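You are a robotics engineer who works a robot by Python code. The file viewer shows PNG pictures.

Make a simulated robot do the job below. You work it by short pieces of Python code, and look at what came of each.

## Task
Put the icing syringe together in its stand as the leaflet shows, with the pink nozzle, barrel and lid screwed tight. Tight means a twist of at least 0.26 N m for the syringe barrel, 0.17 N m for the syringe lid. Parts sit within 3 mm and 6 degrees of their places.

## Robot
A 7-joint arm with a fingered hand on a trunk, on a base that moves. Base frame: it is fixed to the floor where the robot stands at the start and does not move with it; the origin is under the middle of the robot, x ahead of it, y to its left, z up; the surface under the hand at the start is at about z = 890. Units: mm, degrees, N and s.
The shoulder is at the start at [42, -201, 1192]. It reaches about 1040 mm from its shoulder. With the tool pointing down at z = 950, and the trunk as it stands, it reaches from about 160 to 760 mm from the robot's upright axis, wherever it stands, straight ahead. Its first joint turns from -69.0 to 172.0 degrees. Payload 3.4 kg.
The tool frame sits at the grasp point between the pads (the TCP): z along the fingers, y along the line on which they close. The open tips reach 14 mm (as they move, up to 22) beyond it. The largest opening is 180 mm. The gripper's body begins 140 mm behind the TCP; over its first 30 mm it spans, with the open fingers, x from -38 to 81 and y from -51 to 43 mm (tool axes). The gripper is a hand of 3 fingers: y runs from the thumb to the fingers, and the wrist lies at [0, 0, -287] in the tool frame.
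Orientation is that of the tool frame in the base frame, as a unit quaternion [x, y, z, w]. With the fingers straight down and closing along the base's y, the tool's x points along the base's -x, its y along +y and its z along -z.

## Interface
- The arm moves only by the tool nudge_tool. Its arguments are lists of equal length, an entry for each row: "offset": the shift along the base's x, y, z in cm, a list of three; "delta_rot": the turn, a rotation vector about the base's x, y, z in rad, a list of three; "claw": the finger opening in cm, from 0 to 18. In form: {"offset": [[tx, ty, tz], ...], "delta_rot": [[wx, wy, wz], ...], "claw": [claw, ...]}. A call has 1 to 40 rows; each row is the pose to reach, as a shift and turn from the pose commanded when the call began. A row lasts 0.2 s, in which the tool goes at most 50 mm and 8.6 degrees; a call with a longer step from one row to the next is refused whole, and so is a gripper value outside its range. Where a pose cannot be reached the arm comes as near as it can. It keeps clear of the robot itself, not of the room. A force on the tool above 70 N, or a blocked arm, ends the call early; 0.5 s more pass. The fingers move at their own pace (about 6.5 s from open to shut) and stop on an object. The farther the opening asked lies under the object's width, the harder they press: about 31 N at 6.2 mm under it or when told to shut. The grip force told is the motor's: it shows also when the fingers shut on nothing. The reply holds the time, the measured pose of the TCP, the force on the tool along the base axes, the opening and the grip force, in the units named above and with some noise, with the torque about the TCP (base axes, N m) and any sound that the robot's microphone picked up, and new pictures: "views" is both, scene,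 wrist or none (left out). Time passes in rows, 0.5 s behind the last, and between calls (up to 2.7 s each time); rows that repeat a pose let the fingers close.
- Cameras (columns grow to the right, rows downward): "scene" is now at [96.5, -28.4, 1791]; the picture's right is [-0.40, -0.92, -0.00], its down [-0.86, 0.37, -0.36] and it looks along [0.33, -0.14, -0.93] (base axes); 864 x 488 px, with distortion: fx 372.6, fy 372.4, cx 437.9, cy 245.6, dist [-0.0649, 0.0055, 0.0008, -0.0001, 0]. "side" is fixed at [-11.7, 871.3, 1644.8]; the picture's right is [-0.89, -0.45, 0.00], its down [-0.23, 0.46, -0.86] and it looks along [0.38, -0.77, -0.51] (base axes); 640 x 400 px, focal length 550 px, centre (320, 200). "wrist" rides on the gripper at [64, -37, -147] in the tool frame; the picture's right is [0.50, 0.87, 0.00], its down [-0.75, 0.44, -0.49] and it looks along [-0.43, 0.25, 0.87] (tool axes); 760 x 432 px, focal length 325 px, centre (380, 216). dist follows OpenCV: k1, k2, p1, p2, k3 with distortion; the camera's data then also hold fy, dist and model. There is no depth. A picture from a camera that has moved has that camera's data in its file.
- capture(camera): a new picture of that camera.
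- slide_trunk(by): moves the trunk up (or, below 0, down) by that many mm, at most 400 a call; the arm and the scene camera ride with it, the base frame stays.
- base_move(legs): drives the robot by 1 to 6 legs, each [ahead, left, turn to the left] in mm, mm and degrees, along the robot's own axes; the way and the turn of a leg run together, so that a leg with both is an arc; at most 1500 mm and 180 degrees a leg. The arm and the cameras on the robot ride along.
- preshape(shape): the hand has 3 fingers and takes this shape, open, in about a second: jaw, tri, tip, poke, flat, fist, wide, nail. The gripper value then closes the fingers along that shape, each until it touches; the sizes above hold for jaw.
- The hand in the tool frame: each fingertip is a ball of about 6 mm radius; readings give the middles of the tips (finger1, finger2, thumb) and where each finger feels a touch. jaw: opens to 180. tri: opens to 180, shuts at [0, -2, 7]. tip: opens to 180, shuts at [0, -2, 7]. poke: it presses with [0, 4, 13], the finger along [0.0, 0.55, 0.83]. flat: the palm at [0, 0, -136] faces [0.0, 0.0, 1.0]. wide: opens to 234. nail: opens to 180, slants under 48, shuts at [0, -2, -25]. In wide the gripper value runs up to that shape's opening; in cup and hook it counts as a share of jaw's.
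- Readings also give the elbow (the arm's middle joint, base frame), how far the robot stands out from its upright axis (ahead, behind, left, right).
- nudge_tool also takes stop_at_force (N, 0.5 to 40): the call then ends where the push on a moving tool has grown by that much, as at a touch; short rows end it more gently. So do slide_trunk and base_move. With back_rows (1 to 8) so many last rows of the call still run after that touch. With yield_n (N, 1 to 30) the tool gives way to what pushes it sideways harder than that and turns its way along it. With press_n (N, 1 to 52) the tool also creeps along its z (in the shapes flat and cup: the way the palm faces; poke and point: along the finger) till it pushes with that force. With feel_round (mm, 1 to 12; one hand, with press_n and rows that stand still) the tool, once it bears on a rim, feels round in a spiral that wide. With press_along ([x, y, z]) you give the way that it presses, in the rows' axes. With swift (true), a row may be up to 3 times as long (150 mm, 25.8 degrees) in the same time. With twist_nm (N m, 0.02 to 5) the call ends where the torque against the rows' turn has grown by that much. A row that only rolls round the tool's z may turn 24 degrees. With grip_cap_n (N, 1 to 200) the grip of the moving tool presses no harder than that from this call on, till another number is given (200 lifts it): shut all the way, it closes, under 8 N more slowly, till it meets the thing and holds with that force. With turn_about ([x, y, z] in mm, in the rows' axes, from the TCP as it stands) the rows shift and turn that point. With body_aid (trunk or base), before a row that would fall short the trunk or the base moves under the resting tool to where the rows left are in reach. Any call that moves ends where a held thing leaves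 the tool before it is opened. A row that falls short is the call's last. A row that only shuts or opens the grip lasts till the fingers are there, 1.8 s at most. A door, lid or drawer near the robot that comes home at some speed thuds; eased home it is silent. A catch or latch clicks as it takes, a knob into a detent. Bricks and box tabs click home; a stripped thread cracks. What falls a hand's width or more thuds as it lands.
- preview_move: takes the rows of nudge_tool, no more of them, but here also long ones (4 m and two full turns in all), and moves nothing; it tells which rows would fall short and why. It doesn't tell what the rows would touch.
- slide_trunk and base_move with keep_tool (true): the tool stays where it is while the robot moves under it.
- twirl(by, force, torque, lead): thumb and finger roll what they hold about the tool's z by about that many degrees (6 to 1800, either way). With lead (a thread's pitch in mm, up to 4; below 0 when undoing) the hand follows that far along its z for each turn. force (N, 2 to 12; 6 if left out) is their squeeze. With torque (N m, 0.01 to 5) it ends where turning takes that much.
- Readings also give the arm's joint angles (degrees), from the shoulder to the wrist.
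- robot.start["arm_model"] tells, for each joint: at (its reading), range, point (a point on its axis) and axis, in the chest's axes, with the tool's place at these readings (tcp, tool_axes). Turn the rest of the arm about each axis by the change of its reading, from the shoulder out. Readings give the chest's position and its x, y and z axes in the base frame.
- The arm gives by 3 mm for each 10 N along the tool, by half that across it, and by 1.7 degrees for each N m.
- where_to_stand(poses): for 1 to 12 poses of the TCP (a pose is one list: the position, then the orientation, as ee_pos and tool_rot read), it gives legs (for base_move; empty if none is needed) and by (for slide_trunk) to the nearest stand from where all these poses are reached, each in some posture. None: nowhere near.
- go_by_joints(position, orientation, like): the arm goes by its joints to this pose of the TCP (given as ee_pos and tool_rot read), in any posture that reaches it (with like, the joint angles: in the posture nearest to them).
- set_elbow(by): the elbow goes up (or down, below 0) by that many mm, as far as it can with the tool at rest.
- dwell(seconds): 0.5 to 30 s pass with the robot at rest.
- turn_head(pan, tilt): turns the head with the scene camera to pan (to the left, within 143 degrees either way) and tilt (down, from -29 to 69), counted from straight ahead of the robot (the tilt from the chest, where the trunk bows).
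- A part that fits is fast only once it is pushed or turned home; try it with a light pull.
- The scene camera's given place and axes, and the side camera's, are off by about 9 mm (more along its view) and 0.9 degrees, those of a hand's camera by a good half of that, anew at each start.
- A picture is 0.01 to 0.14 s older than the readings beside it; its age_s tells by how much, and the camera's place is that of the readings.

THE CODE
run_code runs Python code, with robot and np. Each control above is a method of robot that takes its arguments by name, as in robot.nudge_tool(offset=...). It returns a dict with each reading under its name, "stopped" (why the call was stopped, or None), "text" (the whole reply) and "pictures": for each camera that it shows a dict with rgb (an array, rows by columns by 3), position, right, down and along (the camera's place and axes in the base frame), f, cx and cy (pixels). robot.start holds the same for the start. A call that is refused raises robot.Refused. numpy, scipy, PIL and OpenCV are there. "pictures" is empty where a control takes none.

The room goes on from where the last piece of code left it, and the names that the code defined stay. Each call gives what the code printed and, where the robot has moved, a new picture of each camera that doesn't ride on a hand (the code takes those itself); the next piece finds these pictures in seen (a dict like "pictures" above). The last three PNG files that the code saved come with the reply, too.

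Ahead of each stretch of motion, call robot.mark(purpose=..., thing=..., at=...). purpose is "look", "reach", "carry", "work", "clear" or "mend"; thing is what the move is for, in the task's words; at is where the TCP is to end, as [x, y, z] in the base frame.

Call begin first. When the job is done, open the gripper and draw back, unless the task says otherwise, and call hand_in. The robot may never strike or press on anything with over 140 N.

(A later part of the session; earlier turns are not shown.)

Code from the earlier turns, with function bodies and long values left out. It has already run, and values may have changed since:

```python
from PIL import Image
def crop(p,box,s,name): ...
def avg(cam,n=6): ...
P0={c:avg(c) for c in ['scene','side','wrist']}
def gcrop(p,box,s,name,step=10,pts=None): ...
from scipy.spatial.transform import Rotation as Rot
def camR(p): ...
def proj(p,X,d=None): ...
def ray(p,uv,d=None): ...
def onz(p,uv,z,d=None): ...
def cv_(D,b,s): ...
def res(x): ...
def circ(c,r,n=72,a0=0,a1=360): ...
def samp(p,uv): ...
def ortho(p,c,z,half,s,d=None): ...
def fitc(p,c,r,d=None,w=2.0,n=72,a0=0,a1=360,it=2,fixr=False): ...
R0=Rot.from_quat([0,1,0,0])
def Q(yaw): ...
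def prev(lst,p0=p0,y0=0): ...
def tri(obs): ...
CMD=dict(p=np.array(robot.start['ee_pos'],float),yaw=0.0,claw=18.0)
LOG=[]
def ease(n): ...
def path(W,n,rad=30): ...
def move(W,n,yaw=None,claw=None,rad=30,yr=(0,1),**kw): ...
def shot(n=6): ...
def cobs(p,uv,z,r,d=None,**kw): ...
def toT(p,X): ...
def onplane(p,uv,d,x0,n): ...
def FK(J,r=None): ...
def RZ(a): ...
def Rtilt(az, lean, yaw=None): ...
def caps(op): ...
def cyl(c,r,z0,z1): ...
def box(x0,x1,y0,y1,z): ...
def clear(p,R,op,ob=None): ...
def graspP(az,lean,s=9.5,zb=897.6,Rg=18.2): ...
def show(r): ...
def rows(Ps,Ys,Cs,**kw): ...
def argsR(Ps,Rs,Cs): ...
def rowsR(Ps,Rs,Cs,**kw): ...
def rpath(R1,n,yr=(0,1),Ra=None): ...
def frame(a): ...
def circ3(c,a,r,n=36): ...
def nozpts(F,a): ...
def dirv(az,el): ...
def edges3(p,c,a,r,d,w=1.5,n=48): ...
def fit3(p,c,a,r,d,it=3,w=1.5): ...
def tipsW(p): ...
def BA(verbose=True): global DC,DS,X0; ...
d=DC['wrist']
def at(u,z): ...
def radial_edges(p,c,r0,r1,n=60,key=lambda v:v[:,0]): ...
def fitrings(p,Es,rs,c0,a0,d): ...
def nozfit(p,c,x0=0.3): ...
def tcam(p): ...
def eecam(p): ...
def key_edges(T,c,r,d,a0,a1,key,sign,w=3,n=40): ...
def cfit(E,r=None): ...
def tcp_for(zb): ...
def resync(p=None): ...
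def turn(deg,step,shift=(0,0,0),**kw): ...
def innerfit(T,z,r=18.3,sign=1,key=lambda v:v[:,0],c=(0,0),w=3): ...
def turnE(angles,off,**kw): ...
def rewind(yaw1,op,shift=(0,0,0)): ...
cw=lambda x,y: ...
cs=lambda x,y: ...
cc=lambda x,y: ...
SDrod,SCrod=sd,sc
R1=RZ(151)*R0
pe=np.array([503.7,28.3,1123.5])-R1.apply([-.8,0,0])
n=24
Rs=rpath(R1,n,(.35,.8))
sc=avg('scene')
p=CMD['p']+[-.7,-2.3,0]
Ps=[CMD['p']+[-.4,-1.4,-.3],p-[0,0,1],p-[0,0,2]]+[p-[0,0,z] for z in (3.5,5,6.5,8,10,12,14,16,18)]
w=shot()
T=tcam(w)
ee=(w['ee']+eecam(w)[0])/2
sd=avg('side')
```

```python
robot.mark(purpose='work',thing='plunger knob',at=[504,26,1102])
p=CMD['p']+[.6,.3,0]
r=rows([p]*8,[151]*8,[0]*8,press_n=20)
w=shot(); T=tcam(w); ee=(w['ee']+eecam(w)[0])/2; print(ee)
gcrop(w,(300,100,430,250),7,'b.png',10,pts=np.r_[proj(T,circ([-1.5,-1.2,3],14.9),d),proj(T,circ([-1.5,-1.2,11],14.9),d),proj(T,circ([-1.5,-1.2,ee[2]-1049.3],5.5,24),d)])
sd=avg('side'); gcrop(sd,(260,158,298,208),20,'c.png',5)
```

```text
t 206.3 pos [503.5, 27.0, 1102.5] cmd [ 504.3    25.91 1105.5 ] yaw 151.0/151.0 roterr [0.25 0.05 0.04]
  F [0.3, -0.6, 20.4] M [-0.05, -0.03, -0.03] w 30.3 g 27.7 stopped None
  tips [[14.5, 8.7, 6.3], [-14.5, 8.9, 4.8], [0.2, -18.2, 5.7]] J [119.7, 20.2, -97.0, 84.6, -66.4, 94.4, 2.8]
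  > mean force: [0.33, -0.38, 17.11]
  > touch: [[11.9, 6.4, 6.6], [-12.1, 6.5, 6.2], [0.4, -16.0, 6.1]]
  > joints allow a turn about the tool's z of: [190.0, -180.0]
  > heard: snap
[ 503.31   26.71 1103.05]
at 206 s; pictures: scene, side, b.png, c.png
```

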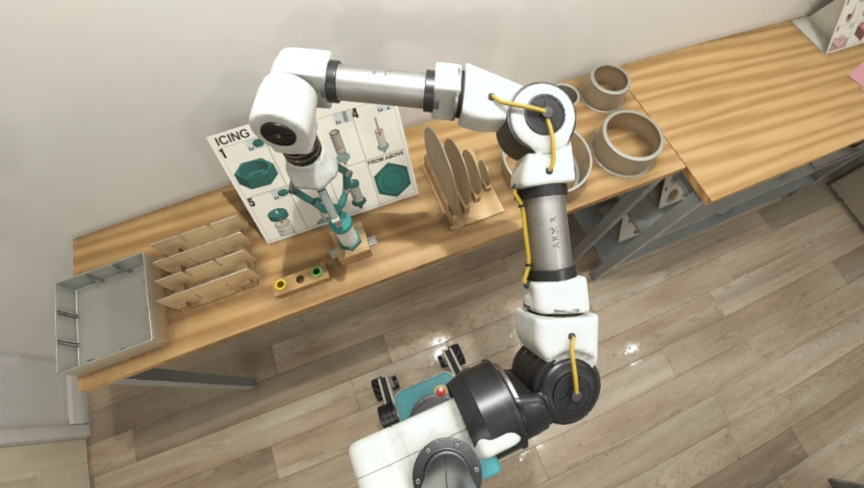

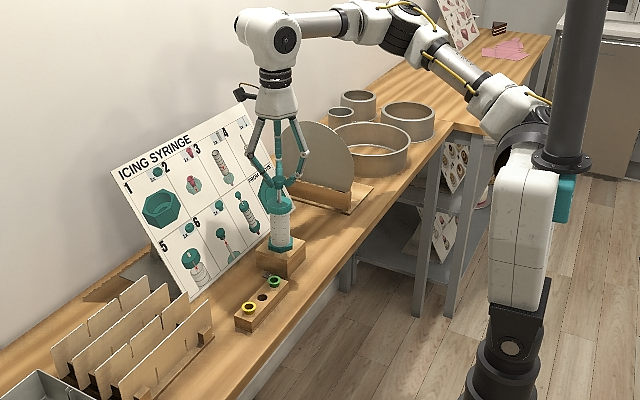

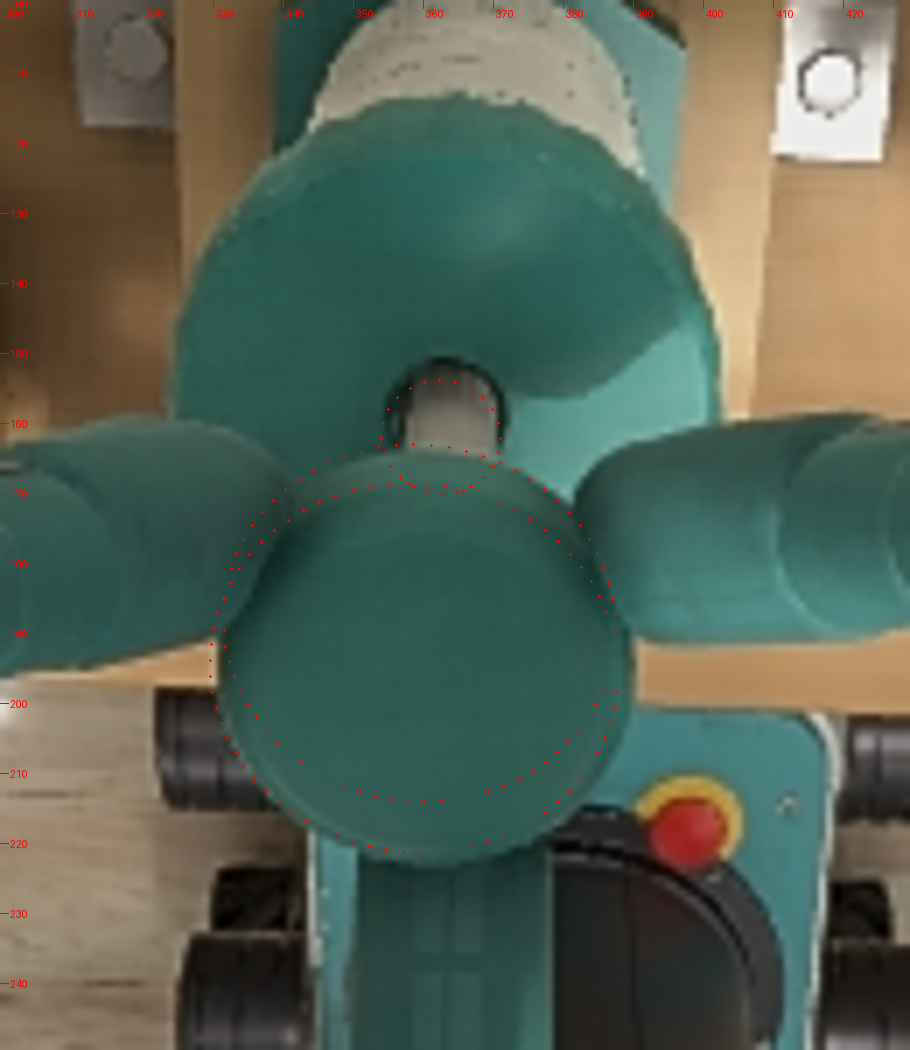

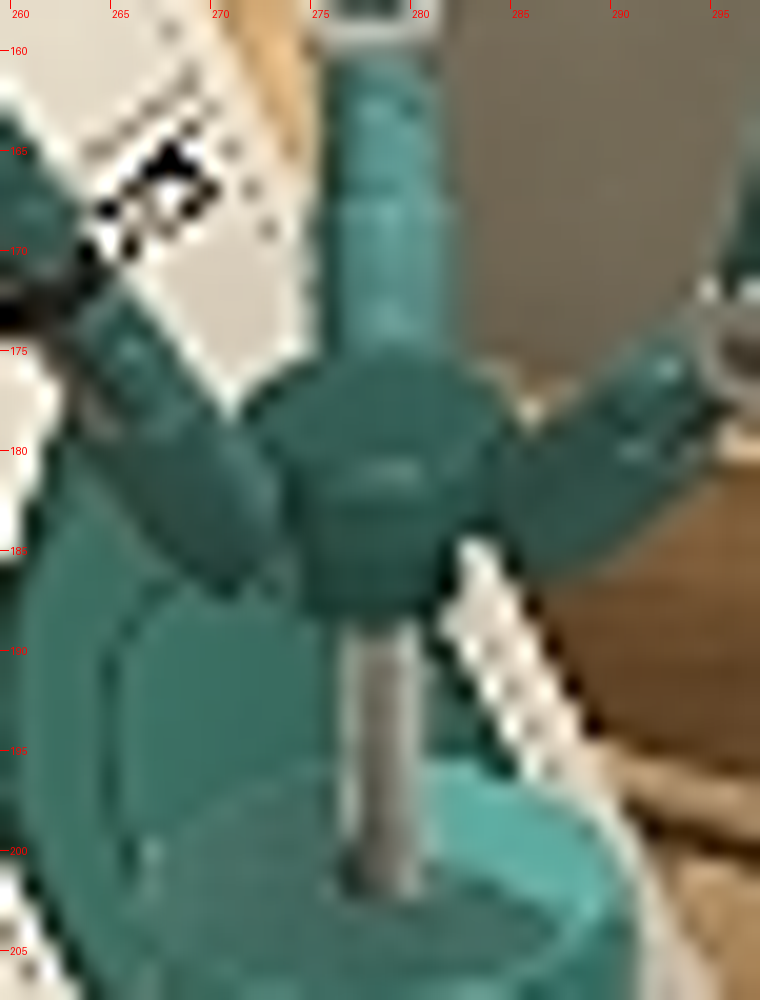

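```python
robot.mark(purpose='work',thing='plunger knob',at=[503.6,26,1110])
SDa=sd; p=CMD['p'].copy()
r=rows([p+[0,0,z] for z in (3,6,9,11,13)],[151]*5,[0]*5)
w=shot(); print(eecam(w)[0]); sd=avg('side')
def pair(ps,box,s,name):
    ims=[]
    for q in ps: gcrop(q,box,s,'t.jpg',10); ims.append(np.array(Image.open('t.jpg')))
    Image.fromarray(np.concatenate(ims,1)).save(name)
pair([SDa,sd],(255,165,305,262),12,'c.png')
```

```text
t 207.8 pos [502.4, 26.2, 1105.9] cmd [ 504.3    25.91 1118.5 ] yaw 151.3/151.0 roterr [-0.05  0.25  0.29]
  F [-0.2, -0.2, 0.0] M [0.03, -0.03, -0.01] w 30.0 g 28.3 stopped None
  tips [[14.5, 8.7, 6.3], [-15.1, 8.5, 5.9], [0.2, -18.2, 5.7]] J [120.1, 20.0, -96.8, 84.3, -66.0, 95.0, 2.7]
  > touch: [[11.9, 6.5, 5.8], [-11.9, 6.9, 6.1], [0.1, -15.0, 5.1]]
  > joints allow a turn about the tool's z of: [190.0, -170.0]
[ 502.8    26.81 1106.22]
at 208 s; pictures: scene, side, c.png
```

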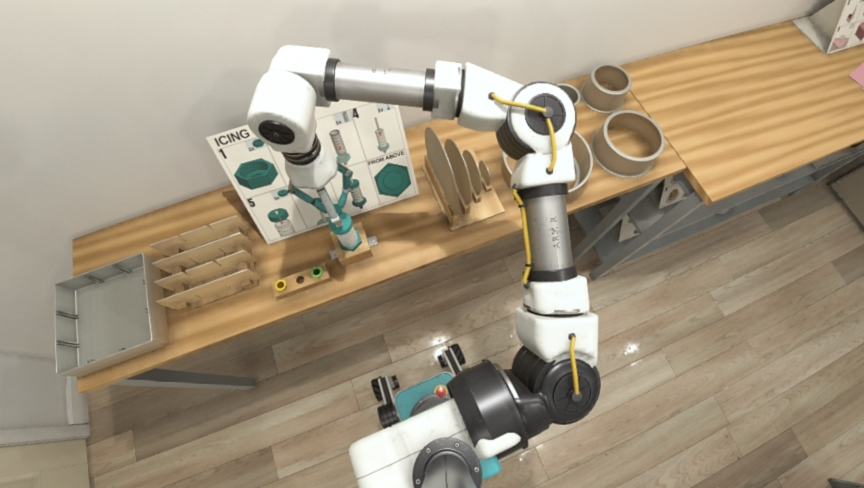

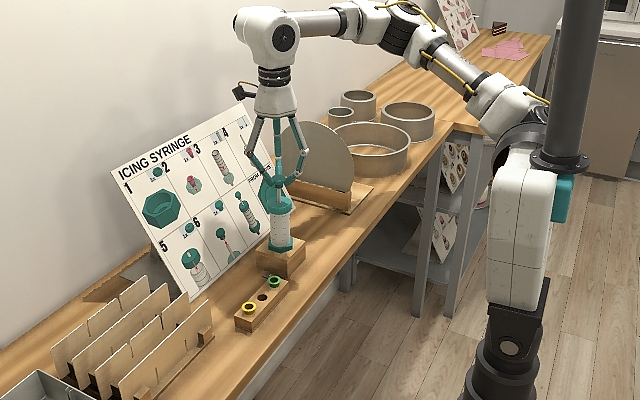

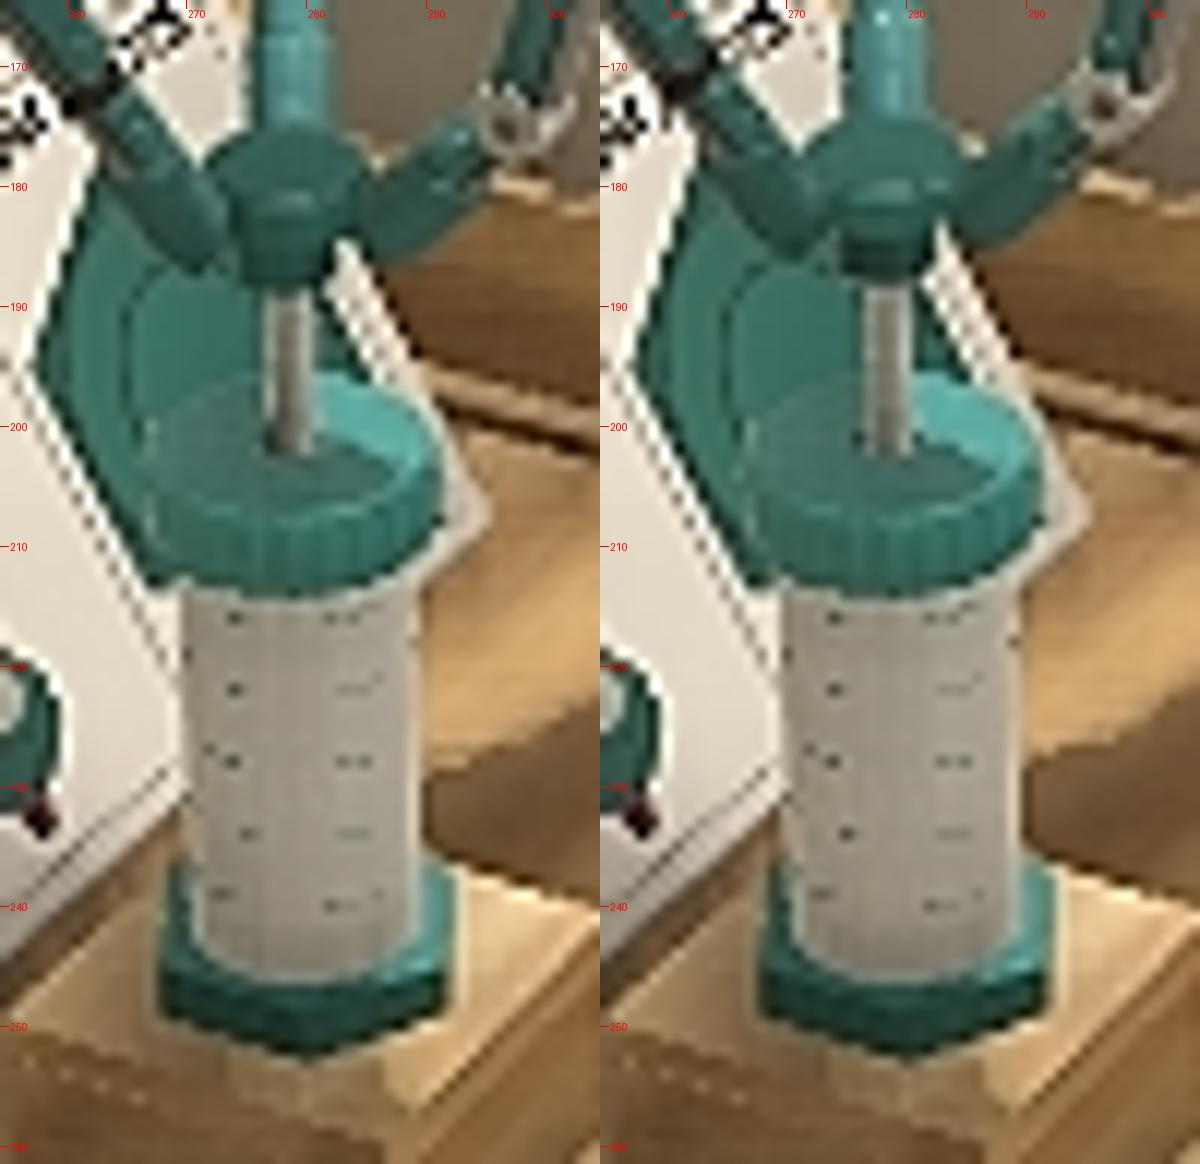

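```python
resync([502.7,26.5,1106]); p=CMD['p'].copy()
robot.mark(purpose='work',thing='plunger knob',at=[503.3,26.5,1124])
r=rows([p+[.5,0,z] for z in (2,5)],[151]*2,[0]*2,stop_at_force=4)
s1=avg('side'); df=np.abs(s1['rgb'][240:254,268:292].astype(float)-sd['rgb'][240:254,268:292]).mean(); print('ring change',df)
if df<5 and not r['stopped']:
    r=rows([p+[.5,0,z] for z in (9,14,18)],[151]*3,[0]*3,stop_at_force=4)
w=shot(); print(eecam(w)[0]); s2=avg('side')
pair([SDa,s2],(255,158,305,258),12,'c.png')
```

```text
t 208.6 pos [503.3, 27.7, 1112.2] cmd [ 503.2   26.5 1111. ] yaw 151.3/151.0 roterr [-0.05  0.25  0.29]
  F [-0.7, -1.1, -0.6] M [0.01, 0.05, -0.05] w 30.0 g 27.8 stopped None
  tips [[14.5, 8.7, 6.3], [-15.1, 8.5, 5.9], [0.2, -18.2, 5.7]] J [120.4, 19.9, -96.5, 83.9, -65.8, 95.5, 2.6]
  > touch: [[12.3, 6.8, 5.4], [-11.8, 7.2, 5.6], [-0.7, -15.2, 5.6]]
  > joints allow a turn about the tool's z of: [190.0, -170.0]
ring change 0.7599206349206349
t 209.7 pos [504.9, 25.7, 1124.3] cmd [ 503.2   26.5 1124. ] yaw 151.3/151.0 roterr [-0.05  0.25  0.29]
  F [-0.3, -0.1, -0.1] M [-0.01, 0.0, -0.02] w 30.0 g 27.9 stopped None
  tips [[14.5, 8.7, 6.3], [-15.1, 8.5, 5.9], [0.2, -18.2, 5.7]] J [121.2, 19.6, -96.0, 82.7, -65.2, 96.7, 2.0]
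  > touch: [[12.1, 6.9, 6.0], [-12.9, 6.6, 5.8], [-0.3, -14.6, 6.3]]
  > joints allow a turn about the tool's z of: [190.0, -170.0]
[ 504.53   26.17 1124.49]
at 210 s; pictures: scene, side, c.png
```

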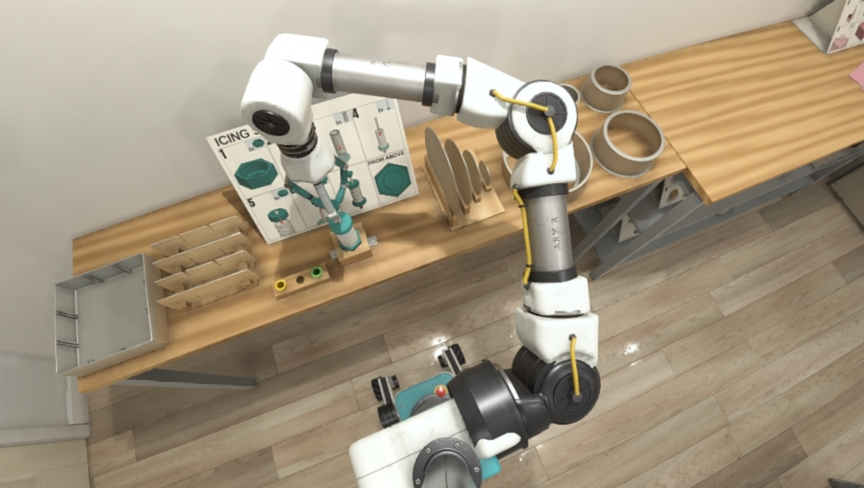

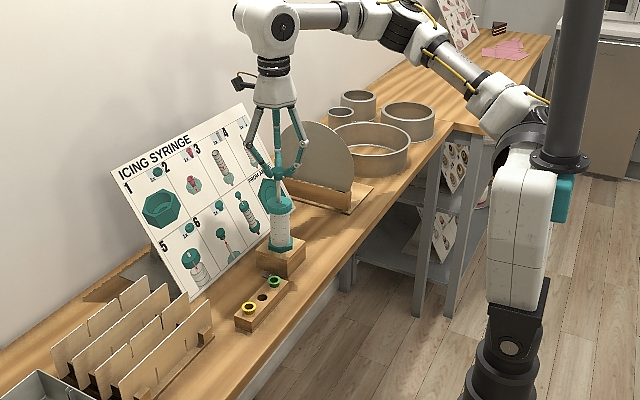

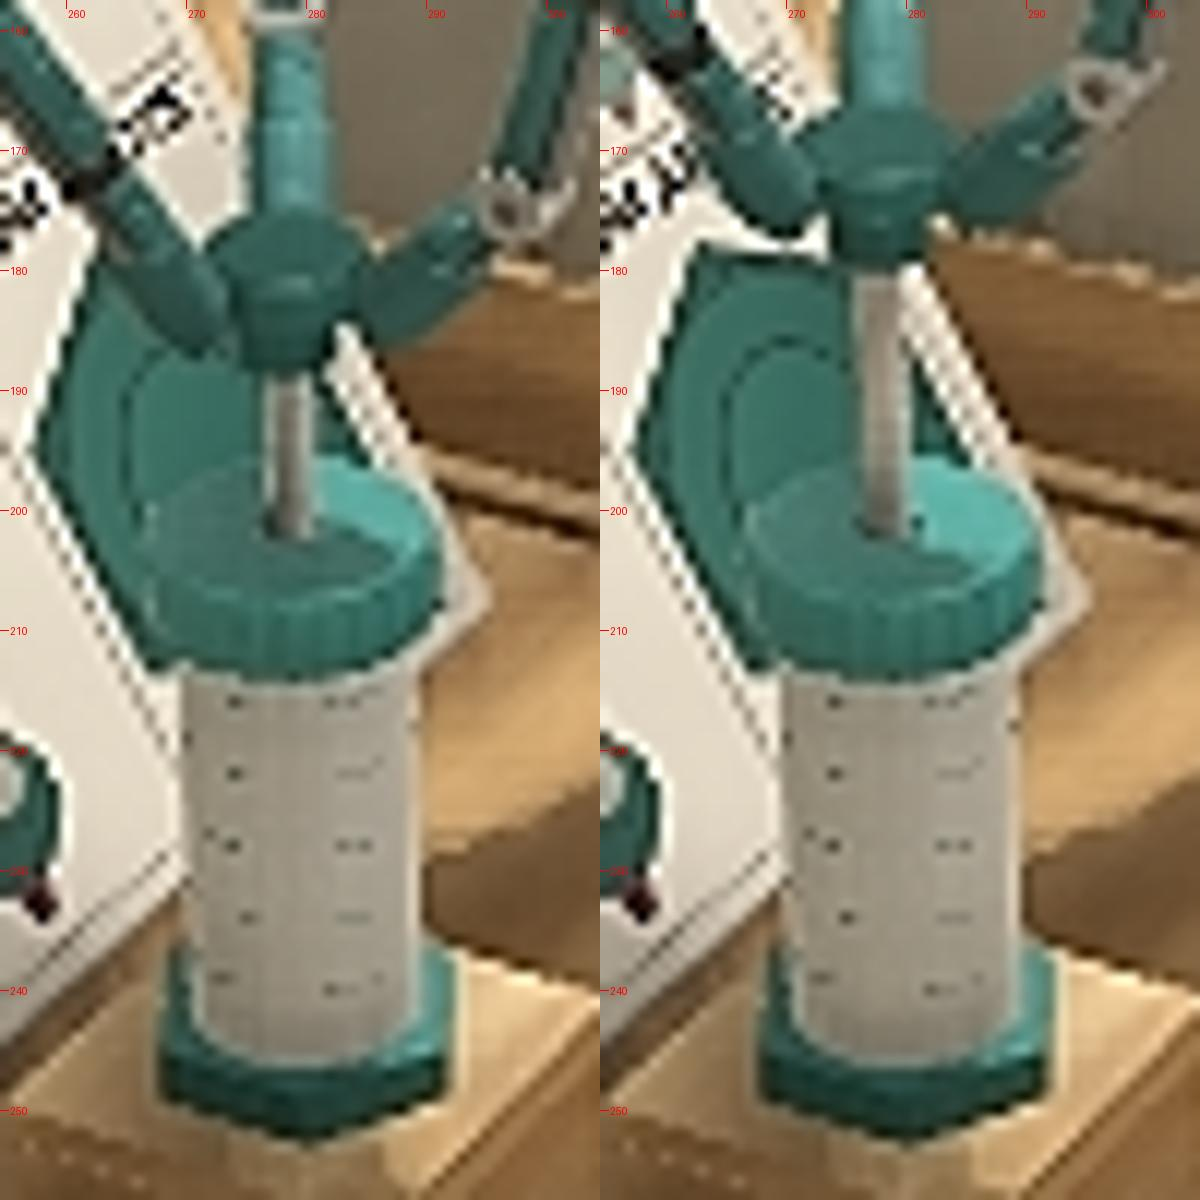

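```python
robot.mark(purpose='work',thing='plunger',at=[503.5,26.5,1104])
p=CMD['p'].copy()
r=rows([p-[0,0,z] for z in (3,8,13,17,20,22,24,26)],[151]*8,[0]*8,stop_at_force=6)
if r['ee_pos'][2]<1106.5:
    resync(); robot.mark(purpose='clear',thing='icing syringe',at=[465,10,1210])
    r=rows([CMD['p']]*2,[151]*2,[5.5]*2)
    r=move([CMD['p']+[0,0,70],[465,10,1210]],12,claw=10.0,rad=30)
w=shot(); sd=avg('side'); sc=avg('scene')
pair([SDa,sd],(255,158,305,262),11,'c.png'); gcrop(w,(0,0,760,432),2,'b.png',40)
pair([P0['side'],sd],(100,95,390,340),2.7,'a.png')
```

```text
t 212.0 pos [505.3, 25.4, 1103.7] cmd [ 503.2   26.5 1098. ] yaw 151.3/151.0 roterr [-0.05  0.25  0.29]
  F [-0.4, -0.1, 1.5] M [0.01, 0.03, -0.04] w 30.0 g 28.8 stopped stopped in row 8: the force on the tool changed by as much as was asked; the commanded pose now lies on the row's line, as far along as the tool got
  tips [[14.5, 8.7, 6.3], [-15.1, 8.5, 5.9], [0.2, -18.2, 5.7]] J [119.6, 20.0, -96.5, 84.2, -66.4, 95.1, 2.7]
  > touch: [[11.3, 7.2, 5.0], [-11.4, 7.5, 6.0], [0.7, -15.1, 6.7]]
  > joints allow a turn about the tool's z of: [190.0, -170.0]
  > stopped in row 8: the force on the tool changed by as much as was asked; the commanded pose now lies on the row's line, as far along as the tool got
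t 213.4 pos [503.7, 25.9, 1104.1] cmd [ 505.3   25.4 1103.7] yaw 151.3/151.0 roterr [-0.05  0.25  0.29]
  F [-0.7, -0.1, 0.1] M [-0.01, -0.01, 0.0] w 55.4 g 0.1 stopped None
  tips [[29.7, 16.7, 6.9], [-29.2, 16.5, 7.3], [0.2, -33.2, 7.4]] J [119.6, 20.1, -96.5, 84.5, -66.5, 95.0, 2.8]
  > mean force: [0.02, -0.05, 1.17]
  > joints allow a turn about the tool's z of: [190.0, -170.0]
t 216.2 pos [463.2, 10.8, 1210.4] cmd [ 465.   10. 1210.] yaw 151.2/151.0 roterr [0.06 0.22 0.18]
  F [-0.2, -0.6, -0.1] M [0.0, -0.04, -0.01] w 99.1 g 0.2 stopped None
  tips [[48.2, 28.3, 7.3], [-47.7, 29.0, 6.9], [-0.2, -56.9, 6.7]] J [127.3, 21.2, -90.9, 82.7, -60.1, 104.5, 4.0]
  > joints allow a turn about the tool's z of: [200.0, -180.0]
at 216 s; pictures: scene, side, c.png, b.png, a.png
```

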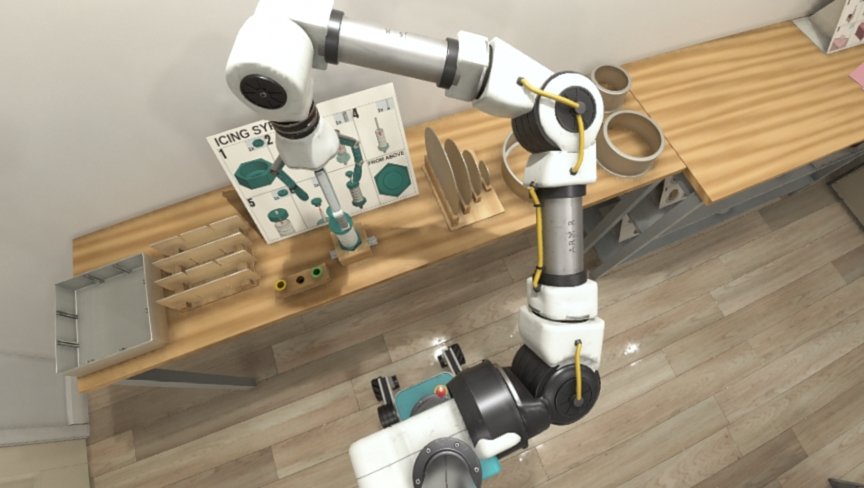

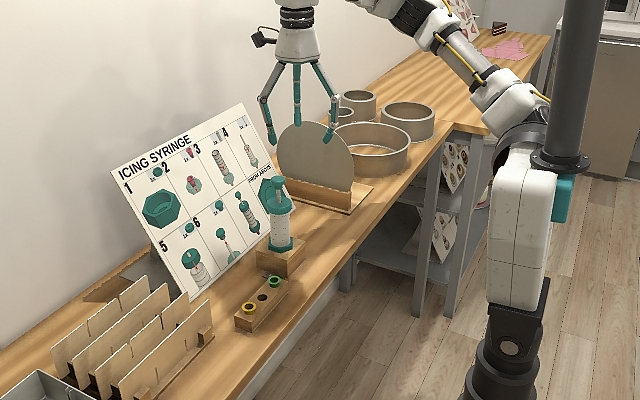

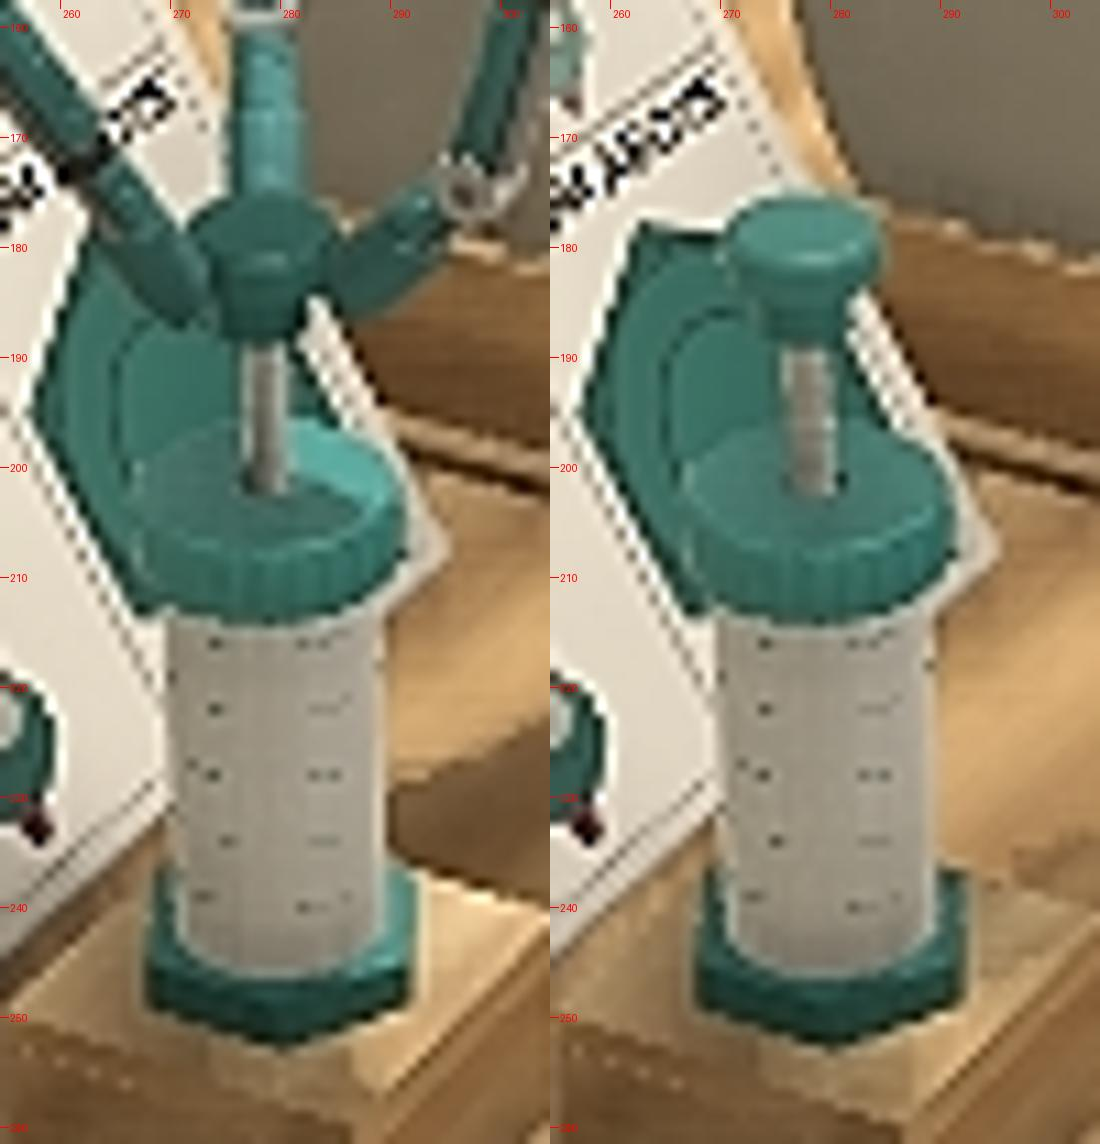

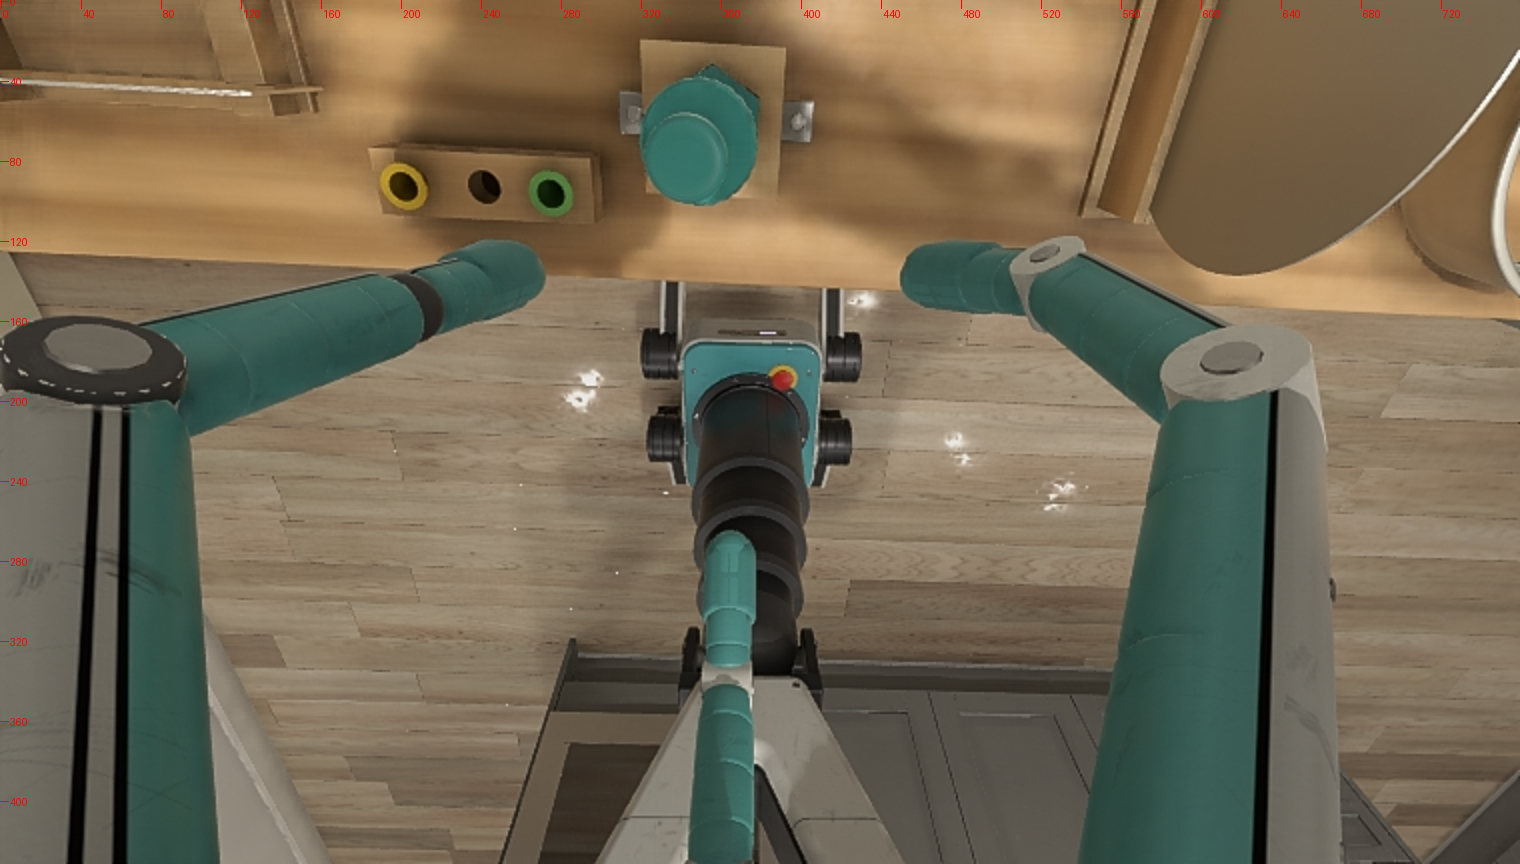

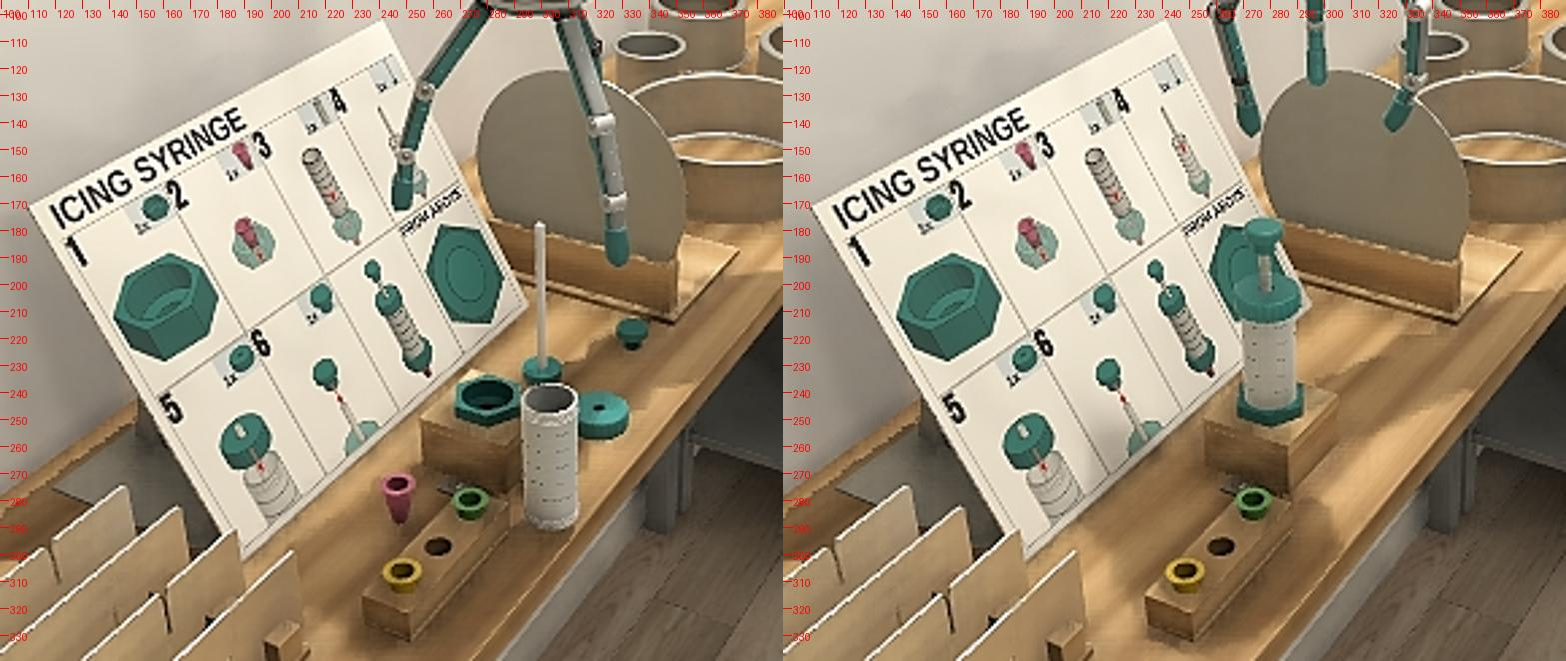

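Request:
hand_in()

```text
Handed in.
```

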